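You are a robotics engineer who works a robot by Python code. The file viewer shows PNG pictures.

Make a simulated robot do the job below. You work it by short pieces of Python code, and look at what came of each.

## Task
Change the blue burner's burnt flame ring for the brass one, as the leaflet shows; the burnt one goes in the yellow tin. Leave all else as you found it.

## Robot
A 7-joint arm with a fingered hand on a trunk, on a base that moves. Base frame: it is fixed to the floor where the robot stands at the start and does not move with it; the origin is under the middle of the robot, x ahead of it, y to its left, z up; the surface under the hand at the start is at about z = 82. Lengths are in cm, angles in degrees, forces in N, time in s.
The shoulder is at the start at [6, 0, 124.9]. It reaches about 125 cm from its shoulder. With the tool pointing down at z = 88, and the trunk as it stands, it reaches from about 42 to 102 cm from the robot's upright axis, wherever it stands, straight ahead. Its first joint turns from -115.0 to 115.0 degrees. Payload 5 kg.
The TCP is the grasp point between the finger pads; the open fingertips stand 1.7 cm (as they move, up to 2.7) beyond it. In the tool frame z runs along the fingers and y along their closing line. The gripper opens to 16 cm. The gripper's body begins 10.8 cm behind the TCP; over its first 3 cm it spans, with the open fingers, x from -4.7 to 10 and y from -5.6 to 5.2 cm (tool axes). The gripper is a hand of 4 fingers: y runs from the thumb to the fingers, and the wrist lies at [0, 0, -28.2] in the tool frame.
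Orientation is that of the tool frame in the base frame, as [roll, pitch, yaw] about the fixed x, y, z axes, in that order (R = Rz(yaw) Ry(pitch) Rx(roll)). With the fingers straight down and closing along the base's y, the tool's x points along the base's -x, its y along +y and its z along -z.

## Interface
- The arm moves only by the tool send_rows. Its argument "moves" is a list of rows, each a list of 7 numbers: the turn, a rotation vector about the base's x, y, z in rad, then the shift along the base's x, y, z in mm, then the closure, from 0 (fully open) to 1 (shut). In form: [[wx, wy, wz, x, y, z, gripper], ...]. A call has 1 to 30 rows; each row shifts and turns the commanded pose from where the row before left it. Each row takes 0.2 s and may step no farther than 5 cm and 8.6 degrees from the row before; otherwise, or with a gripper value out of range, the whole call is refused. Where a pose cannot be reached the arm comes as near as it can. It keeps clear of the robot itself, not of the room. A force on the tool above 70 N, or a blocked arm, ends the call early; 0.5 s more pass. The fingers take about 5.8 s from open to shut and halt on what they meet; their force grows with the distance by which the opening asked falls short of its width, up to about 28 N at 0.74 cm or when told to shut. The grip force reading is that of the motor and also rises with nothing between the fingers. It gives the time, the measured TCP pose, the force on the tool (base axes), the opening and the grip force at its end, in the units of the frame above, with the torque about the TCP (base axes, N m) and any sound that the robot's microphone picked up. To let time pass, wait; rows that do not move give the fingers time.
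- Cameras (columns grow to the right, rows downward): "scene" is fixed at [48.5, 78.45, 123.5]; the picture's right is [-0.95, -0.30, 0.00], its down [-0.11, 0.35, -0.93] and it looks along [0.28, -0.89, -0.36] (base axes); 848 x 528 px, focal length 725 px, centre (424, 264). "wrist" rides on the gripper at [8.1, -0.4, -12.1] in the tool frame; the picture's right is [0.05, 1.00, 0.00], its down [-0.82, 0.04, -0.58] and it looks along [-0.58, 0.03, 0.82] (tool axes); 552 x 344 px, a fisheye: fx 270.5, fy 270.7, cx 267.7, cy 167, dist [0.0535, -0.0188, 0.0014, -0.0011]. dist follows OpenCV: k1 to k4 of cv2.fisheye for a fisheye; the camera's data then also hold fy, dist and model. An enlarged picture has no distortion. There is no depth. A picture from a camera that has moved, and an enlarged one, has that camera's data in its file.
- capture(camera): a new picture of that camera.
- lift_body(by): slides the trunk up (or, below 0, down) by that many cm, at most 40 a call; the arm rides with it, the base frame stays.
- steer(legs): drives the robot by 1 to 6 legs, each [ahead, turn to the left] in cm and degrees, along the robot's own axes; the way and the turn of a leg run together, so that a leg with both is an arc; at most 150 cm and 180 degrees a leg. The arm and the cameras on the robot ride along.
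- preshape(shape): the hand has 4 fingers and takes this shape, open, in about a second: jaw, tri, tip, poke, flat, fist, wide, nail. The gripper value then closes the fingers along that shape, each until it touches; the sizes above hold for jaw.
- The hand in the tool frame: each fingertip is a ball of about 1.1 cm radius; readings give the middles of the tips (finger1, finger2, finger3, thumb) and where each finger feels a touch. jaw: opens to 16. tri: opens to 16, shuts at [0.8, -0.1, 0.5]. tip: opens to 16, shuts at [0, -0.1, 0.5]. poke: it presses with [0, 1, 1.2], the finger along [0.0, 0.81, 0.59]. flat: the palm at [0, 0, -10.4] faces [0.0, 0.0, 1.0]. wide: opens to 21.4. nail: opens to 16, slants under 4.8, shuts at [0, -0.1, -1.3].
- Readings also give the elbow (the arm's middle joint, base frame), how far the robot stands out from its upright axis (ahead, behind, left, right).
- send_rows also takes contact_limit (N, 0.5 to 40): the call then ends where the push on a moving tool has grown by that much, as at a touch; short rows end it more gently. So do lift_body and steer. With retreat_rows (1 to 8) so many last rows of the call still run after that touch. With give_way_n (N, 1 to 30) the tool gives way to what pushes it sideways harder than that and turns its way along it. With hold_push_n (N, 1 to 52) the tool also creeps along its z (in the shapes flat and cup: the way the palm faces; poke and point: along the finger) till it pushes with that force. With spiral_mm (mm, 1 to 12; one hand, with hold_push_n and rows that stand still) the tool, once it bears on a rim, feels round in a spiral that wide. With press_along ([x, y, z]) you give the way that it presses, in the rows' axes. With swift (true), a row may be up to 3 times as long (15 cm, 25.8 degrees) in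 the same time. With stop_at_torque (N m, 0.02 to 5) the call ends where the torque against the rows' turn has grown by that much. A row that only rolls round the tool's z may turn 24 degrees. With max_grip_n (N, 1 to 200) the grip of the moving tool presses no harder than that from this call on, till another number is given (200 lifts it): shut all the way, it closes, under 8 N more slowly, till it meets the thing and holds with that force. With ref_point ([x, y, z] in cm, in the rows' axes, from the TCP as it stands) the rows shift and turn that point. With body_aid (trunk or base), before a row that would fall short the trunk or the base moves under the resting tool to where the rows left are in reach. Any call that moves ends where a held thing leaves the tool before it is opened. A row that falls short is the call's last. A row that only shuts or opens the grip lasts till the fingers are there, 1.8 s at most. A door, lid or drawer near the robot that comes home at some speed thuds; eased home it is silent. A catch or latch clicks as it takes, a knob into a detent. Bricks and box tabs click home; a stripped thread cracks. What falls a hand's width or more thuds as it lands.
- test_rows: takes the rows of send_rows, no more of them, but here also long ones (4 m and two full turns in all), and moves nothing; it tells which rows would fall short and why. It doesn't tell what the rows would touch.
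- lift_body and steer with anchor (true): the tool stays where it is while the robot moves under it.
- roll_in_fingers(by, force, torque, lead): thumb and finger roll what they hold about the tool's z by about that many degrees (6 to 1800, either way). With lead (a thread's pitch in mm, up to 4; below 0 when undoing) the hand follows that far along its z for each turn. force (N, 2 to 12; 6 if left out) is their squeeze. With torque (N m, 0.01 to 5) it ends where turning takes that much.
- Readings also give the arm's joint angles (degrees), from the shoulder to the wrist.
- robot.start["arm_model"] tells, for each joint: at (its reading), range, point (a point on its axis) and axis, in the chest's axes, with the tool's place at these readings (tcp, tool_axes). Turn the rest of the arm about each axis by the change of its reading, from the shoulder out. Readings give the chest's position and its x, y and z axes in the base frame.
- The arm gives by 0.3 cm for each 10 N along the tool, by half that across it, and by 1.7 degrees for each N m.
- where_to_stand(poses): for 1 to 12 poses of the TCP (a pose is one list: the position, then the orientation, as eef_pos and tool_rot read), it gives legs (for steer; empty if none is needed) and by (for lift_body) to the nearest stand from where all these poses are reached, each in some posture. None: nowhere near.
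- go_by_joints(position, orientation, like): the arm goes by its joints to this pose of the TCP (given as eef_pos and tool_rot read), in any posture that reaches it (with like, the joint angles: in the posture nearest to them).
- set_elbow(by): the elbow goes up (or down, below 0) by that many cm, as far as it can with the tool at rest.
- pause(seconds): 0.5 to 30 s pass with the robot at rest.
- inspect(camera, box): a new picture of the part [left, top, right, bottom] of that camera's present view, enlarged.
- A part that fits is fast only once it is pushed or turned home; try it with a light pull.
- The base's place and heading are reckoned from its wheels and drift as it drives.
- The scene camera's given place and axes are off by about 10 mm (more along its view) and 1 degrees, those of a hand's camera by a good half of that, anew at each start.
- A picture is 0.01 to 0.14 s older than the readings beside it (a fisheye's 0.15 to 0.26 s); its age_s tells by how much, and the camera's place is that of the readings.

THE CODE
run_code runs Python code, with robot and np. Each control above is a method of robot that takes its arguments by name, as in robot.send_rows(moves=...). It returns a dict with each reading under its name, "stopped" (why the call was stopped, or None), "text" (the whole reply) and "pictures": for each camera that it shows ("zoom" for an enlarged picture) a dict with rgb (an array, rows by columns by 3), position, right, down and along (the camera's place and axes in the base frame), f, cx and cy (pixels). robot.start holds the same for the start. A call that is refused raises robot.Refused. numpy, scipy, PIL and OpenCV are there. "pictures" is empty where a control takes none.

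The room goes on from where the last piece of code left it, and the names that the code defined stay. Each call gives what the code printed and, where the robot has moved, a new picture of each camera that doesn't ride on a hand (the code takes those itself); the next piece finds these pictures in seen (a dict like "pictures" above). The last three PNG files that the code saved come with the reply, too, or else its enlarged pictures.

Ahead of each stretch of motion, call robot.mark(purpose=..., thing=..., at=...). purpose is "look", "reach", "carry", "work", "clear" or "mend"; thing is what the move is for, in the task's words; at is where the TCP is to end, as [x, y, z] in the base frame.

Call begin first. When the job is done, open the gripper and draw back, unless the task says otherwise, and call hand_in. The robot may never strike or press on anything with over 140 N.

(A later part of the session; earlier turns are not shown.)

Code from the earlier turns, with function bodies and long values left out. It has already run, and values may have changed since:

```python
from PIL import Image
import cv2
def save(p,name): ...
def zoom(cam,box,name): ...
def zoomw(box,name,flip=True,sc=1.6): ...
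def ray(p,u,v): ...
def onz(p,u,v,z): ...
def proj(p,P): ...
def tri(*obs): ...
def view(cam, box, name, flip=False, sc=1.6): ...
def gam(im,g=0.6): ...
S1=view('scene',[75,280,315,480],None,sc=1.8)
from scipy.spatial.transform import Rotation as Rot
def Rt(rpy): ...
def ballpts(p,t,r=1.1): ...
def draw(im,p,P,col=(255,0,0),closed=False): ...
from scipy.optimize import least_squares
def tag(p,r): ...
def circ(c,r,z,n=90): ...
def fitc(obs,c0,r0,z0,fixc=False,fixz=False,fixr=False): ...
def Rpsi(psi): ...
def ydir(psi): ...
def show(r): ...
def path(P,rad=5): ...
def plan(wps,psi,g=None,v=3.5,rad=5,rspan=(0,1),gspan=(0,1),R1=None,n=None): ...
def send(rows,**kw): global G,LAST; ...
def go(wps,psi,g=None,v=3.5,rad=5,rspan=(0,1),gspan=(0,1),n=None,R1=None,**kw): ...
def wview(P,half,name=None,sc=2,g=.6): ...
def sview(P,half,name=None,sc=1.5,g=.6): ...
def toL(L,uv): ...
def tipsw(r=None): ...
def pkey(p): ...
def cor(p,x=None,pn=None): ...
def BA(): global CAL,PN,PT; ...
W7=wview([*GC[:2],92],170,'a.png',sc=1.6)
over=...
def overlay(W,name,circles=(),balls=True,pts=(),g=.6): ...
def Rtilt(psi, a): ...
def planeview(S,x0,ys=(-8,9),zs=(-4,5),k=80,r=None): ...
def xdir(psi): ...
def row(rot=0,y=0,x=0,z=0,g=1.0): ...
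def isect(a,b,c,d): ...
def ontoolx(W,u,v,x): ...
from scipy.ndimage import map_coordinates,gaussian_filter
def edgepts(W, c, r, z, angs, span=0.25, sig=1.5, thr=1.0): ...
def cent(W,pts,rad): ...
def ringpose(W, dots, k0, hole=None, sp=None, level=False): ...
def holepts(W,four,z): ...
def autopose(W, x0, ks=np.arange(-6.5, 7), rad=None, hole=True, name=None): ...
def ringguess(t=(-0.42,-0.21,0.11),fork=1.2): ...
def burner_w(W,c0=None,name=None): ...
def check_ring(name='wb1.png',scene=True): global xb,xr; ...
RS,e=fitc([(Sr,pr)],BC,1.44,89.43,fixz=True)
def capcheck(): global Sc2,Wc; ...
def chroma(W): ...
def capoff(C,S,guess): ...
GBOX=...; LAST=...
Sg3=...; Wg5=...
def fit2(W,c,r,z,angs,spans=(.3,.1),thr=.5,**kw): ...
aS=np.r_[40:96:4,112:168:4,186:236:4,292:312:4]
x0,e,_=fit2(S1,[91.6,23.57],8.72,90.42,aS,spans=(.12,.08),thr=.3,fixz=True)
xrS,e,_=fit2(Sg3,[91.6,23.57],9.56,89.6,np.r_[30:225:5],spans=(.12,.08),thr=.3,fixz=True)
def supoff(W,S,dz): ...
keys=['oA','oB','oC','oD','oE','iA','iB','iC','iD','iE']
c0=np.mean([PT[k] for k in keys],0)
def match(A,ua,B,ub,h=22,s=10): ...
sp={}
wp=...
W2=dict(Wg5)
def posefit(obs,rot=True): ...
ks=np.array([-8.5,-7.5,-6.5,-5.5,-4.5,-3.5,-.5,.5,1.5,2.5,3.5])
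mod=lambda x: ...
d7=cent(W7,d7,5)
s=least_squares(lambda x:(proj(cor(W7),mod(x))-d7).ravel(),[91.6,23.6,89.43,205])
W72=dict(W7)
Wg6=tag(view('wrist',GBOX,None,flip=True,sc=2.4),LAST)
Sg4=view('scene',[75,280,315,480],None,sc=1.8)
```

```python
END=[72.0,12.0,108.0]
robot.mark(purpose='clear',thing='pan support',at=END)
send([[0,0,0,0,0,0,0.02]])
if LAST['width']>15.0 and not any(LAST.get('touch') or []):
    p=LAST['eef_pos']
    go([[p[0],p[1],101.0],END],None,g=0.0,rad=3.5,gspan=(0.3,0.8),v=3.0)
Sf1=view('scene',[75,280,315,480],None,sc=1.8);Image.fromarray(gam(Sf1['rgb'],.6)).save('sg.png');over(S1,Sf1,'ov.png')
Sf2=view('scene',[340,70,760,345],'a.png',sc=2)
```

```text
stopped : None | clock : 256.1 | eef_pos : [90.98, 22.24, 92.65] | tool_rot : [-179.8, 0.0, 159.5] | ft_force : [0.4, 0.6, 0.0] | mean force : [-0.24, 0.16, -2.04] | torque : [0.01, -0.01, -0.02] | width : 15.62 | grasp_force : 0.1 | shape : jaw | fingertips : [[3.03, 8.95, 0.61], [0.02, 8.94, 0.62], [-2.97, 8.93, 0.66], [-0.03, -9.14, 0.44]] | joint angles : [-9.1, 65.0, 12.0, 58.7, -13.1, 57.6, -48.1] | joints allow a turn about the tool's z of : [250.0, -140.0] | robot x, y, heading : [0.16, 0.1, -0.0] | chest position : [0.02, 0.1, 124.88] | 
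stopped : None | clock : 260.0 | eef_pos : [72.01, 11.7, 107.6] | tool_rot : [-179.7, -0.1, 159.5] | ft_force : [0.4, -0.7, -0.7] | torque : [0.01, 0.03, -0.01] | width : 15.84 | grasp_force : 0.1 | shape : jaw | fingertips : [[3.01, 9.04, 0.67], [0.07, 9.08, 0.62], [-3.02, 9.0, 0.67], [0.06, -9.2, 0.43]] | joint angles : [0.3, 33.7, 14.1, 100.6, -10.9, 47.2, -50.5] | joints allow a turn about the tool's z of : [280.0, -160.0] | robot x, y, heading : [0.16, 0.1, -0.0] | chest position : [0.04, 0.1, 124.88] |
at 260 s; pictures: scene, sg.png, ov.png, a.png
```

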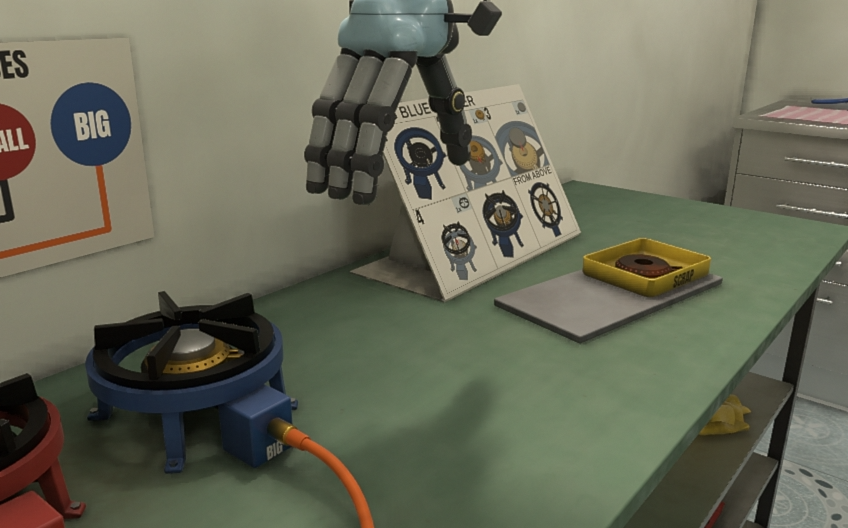

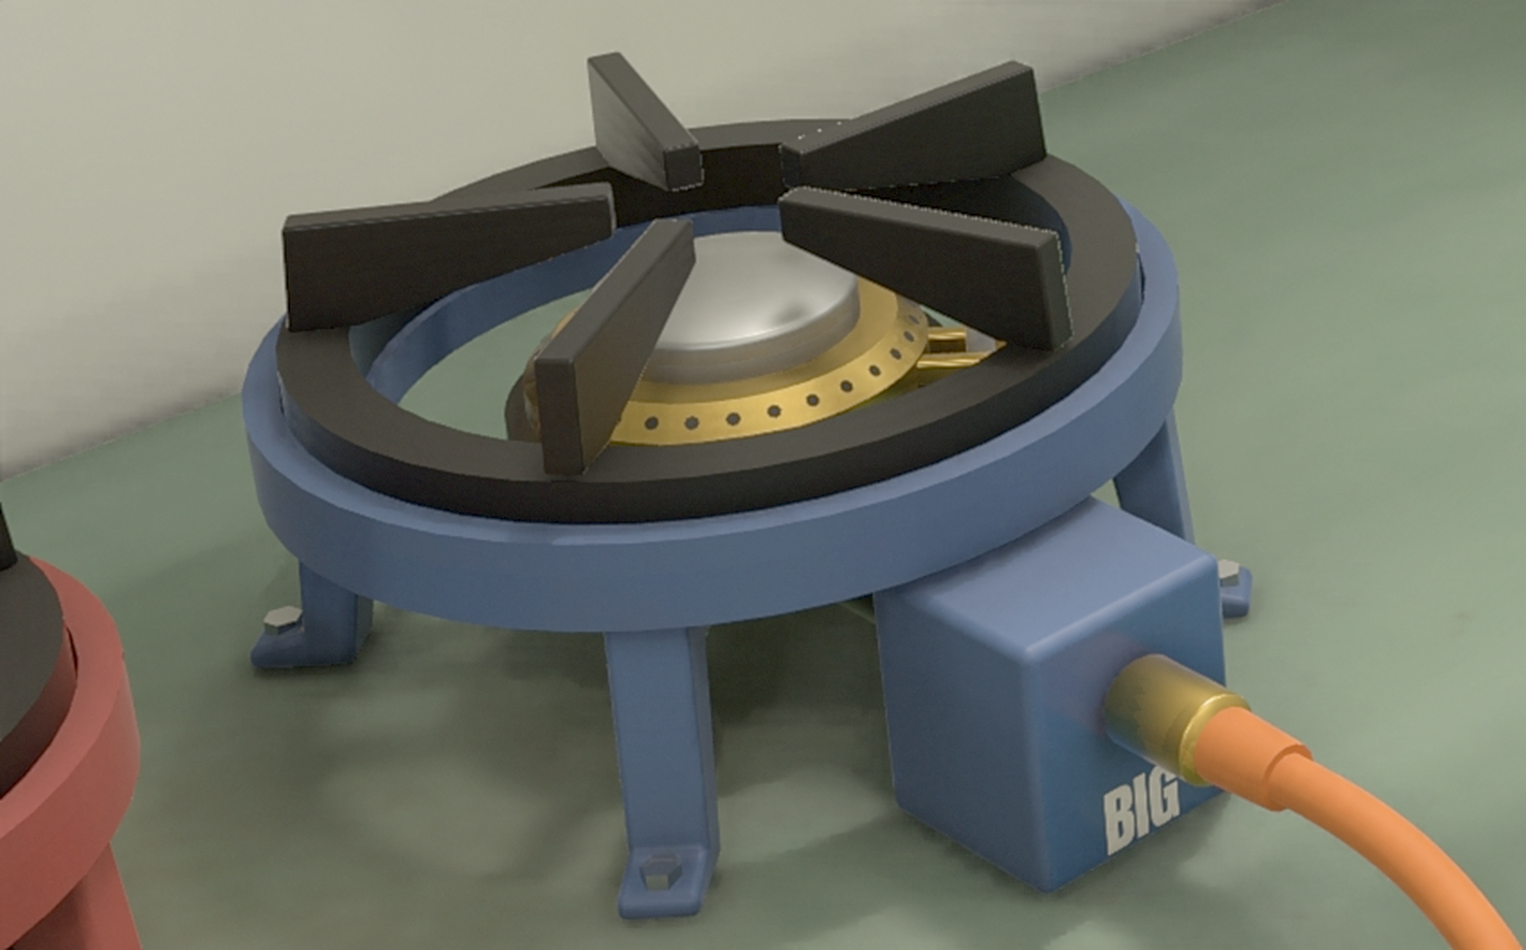

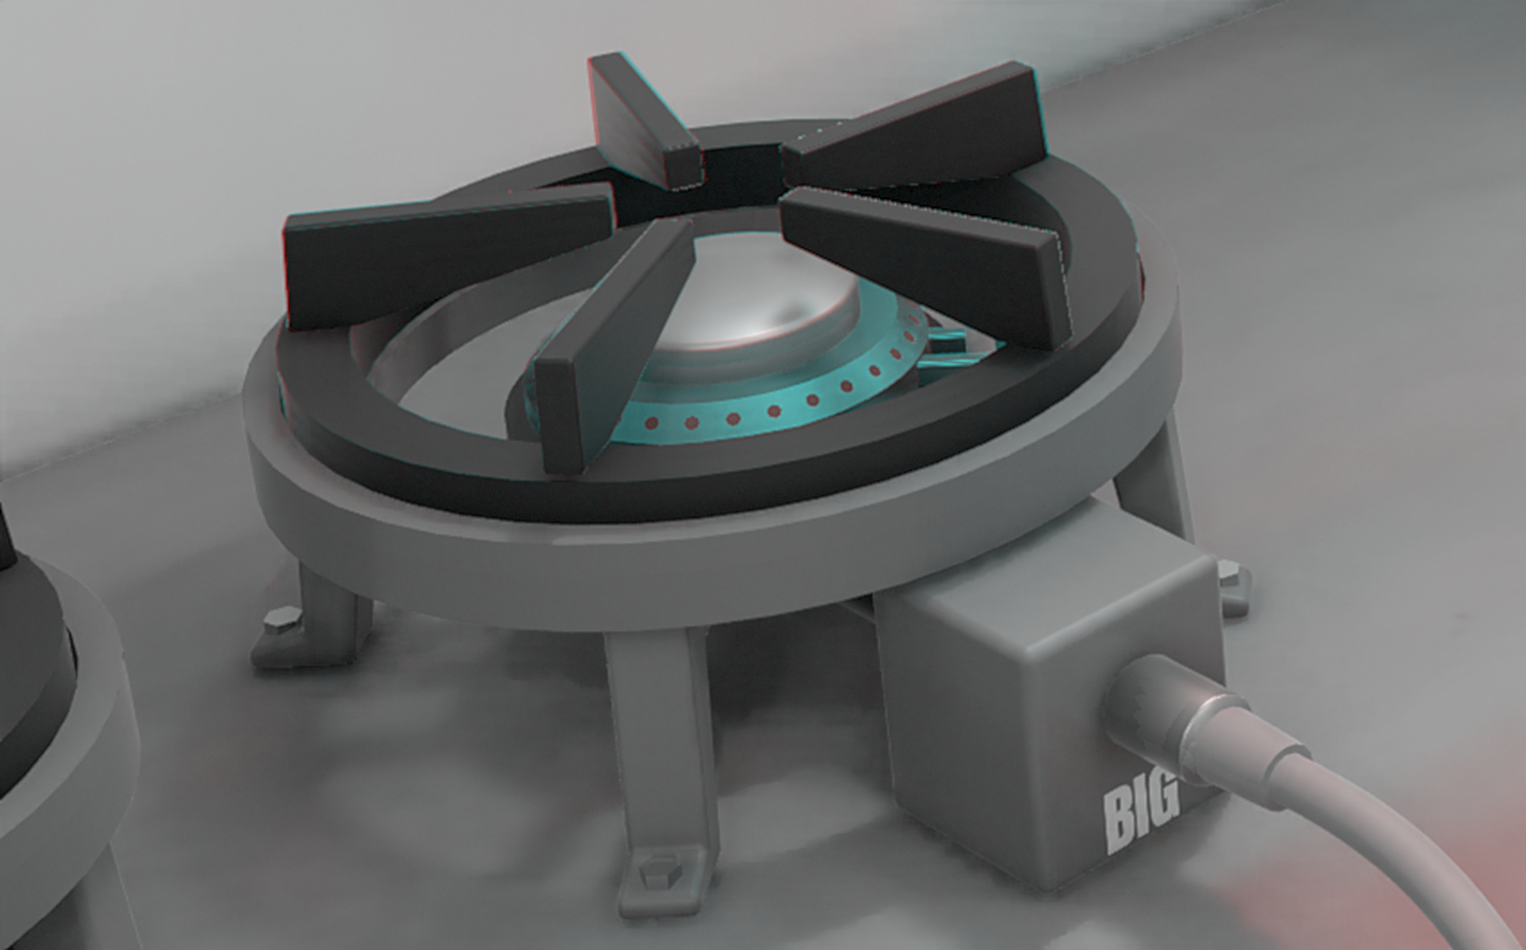

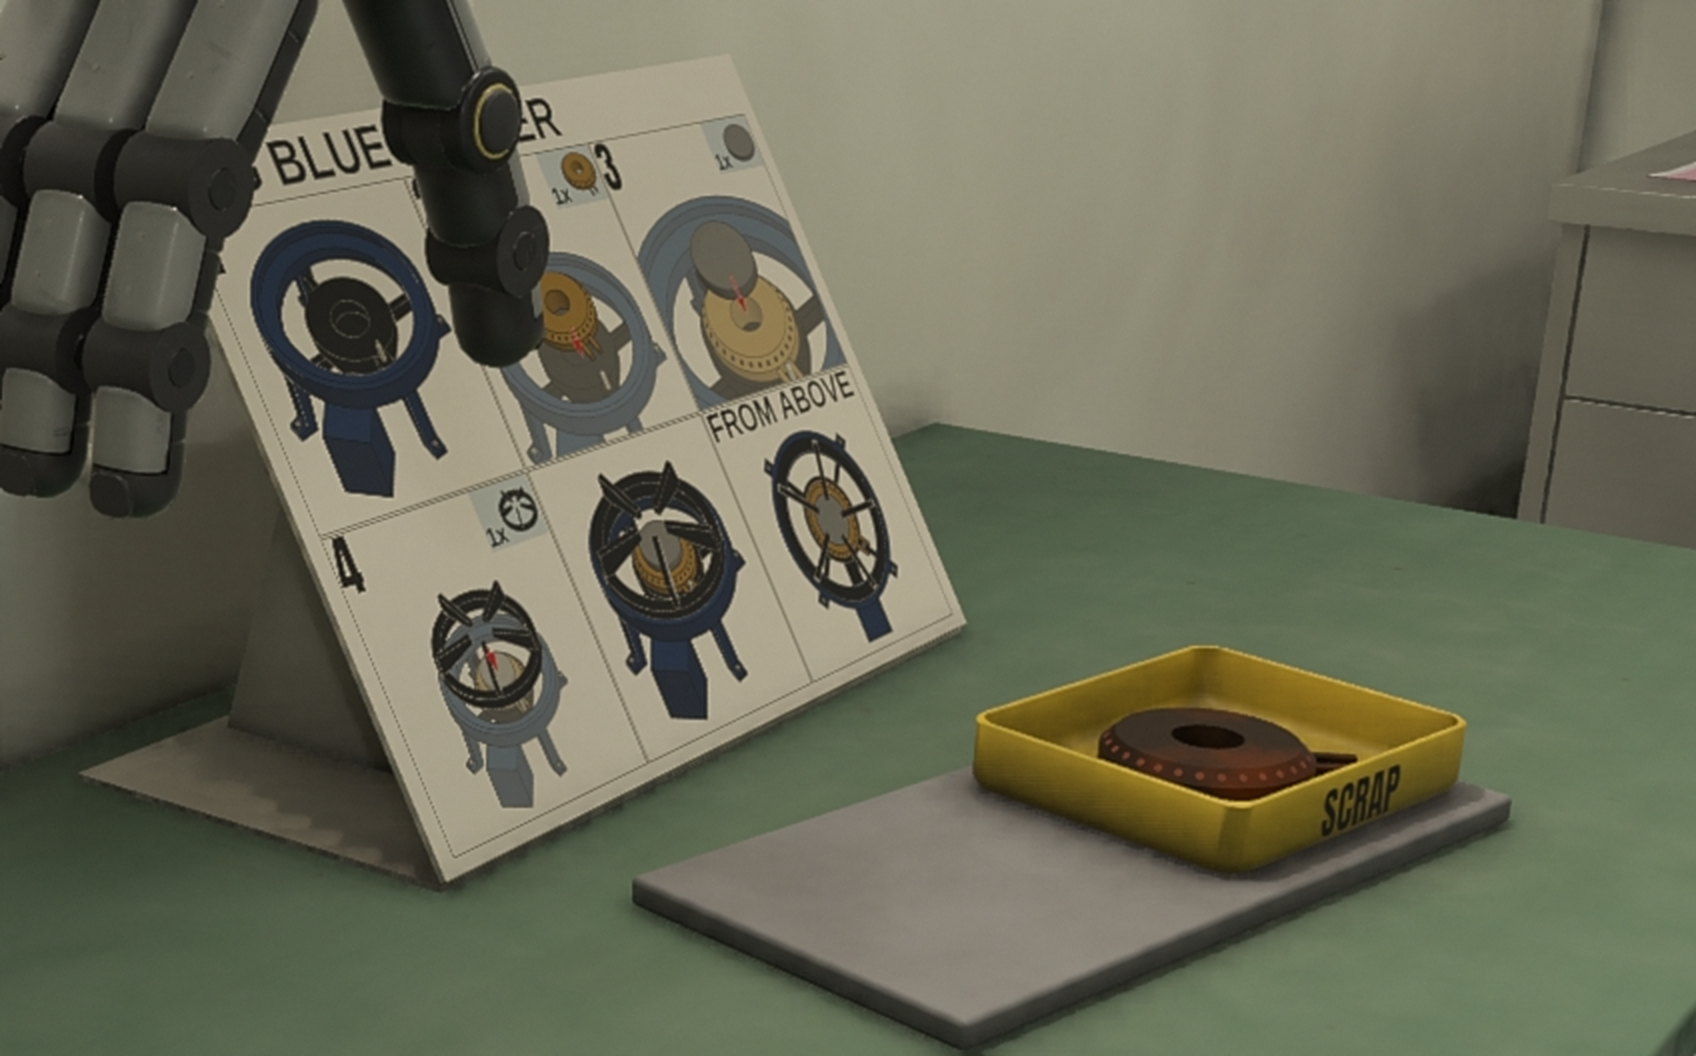

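```python
now=robot.capture(camera='scene')['pictures']['scene'];st=robot.start['pictures']['scene']
a=gam(st['rgb']).mean(2);b=gam(now['rgb']).mean(2)
Image.fromarray(np.stack([a,b,b],2).astype(np.uint8)).resize((1696,1056),Image.LANCZOS).save('ov.png')
Wf=wview([91.6,23.6,90],75,'wb1.png',sc=2,g=.6)
```

```text
at 260 s; pictures: ov.png, wb1.png
```

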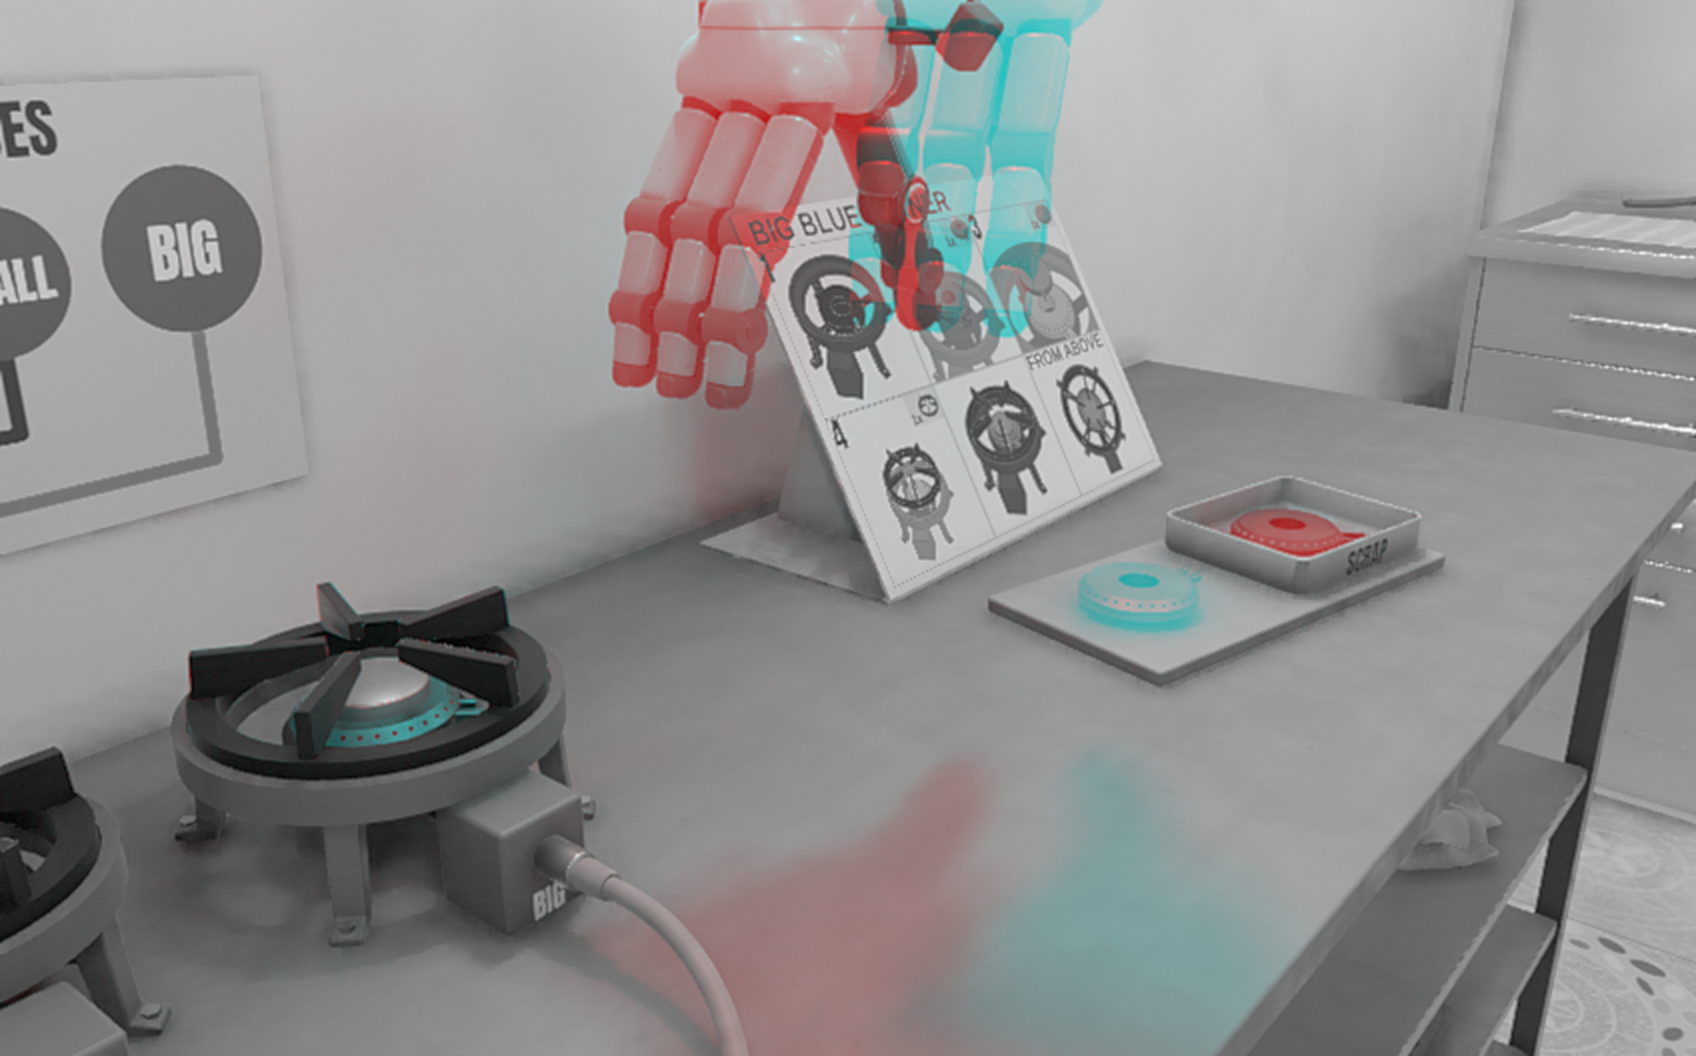

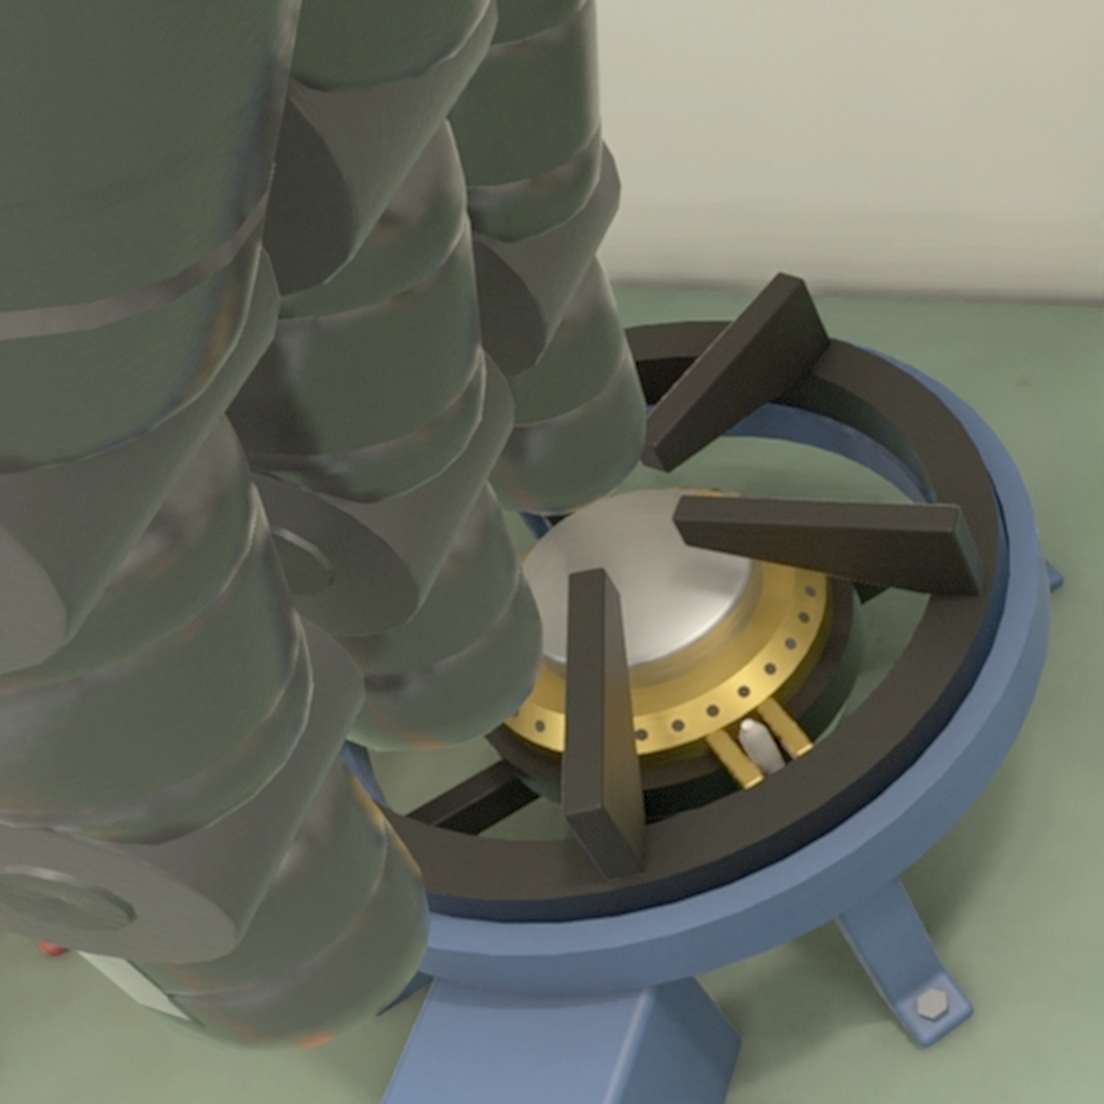

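Request:
hand_in()

```text
Handed in.
```

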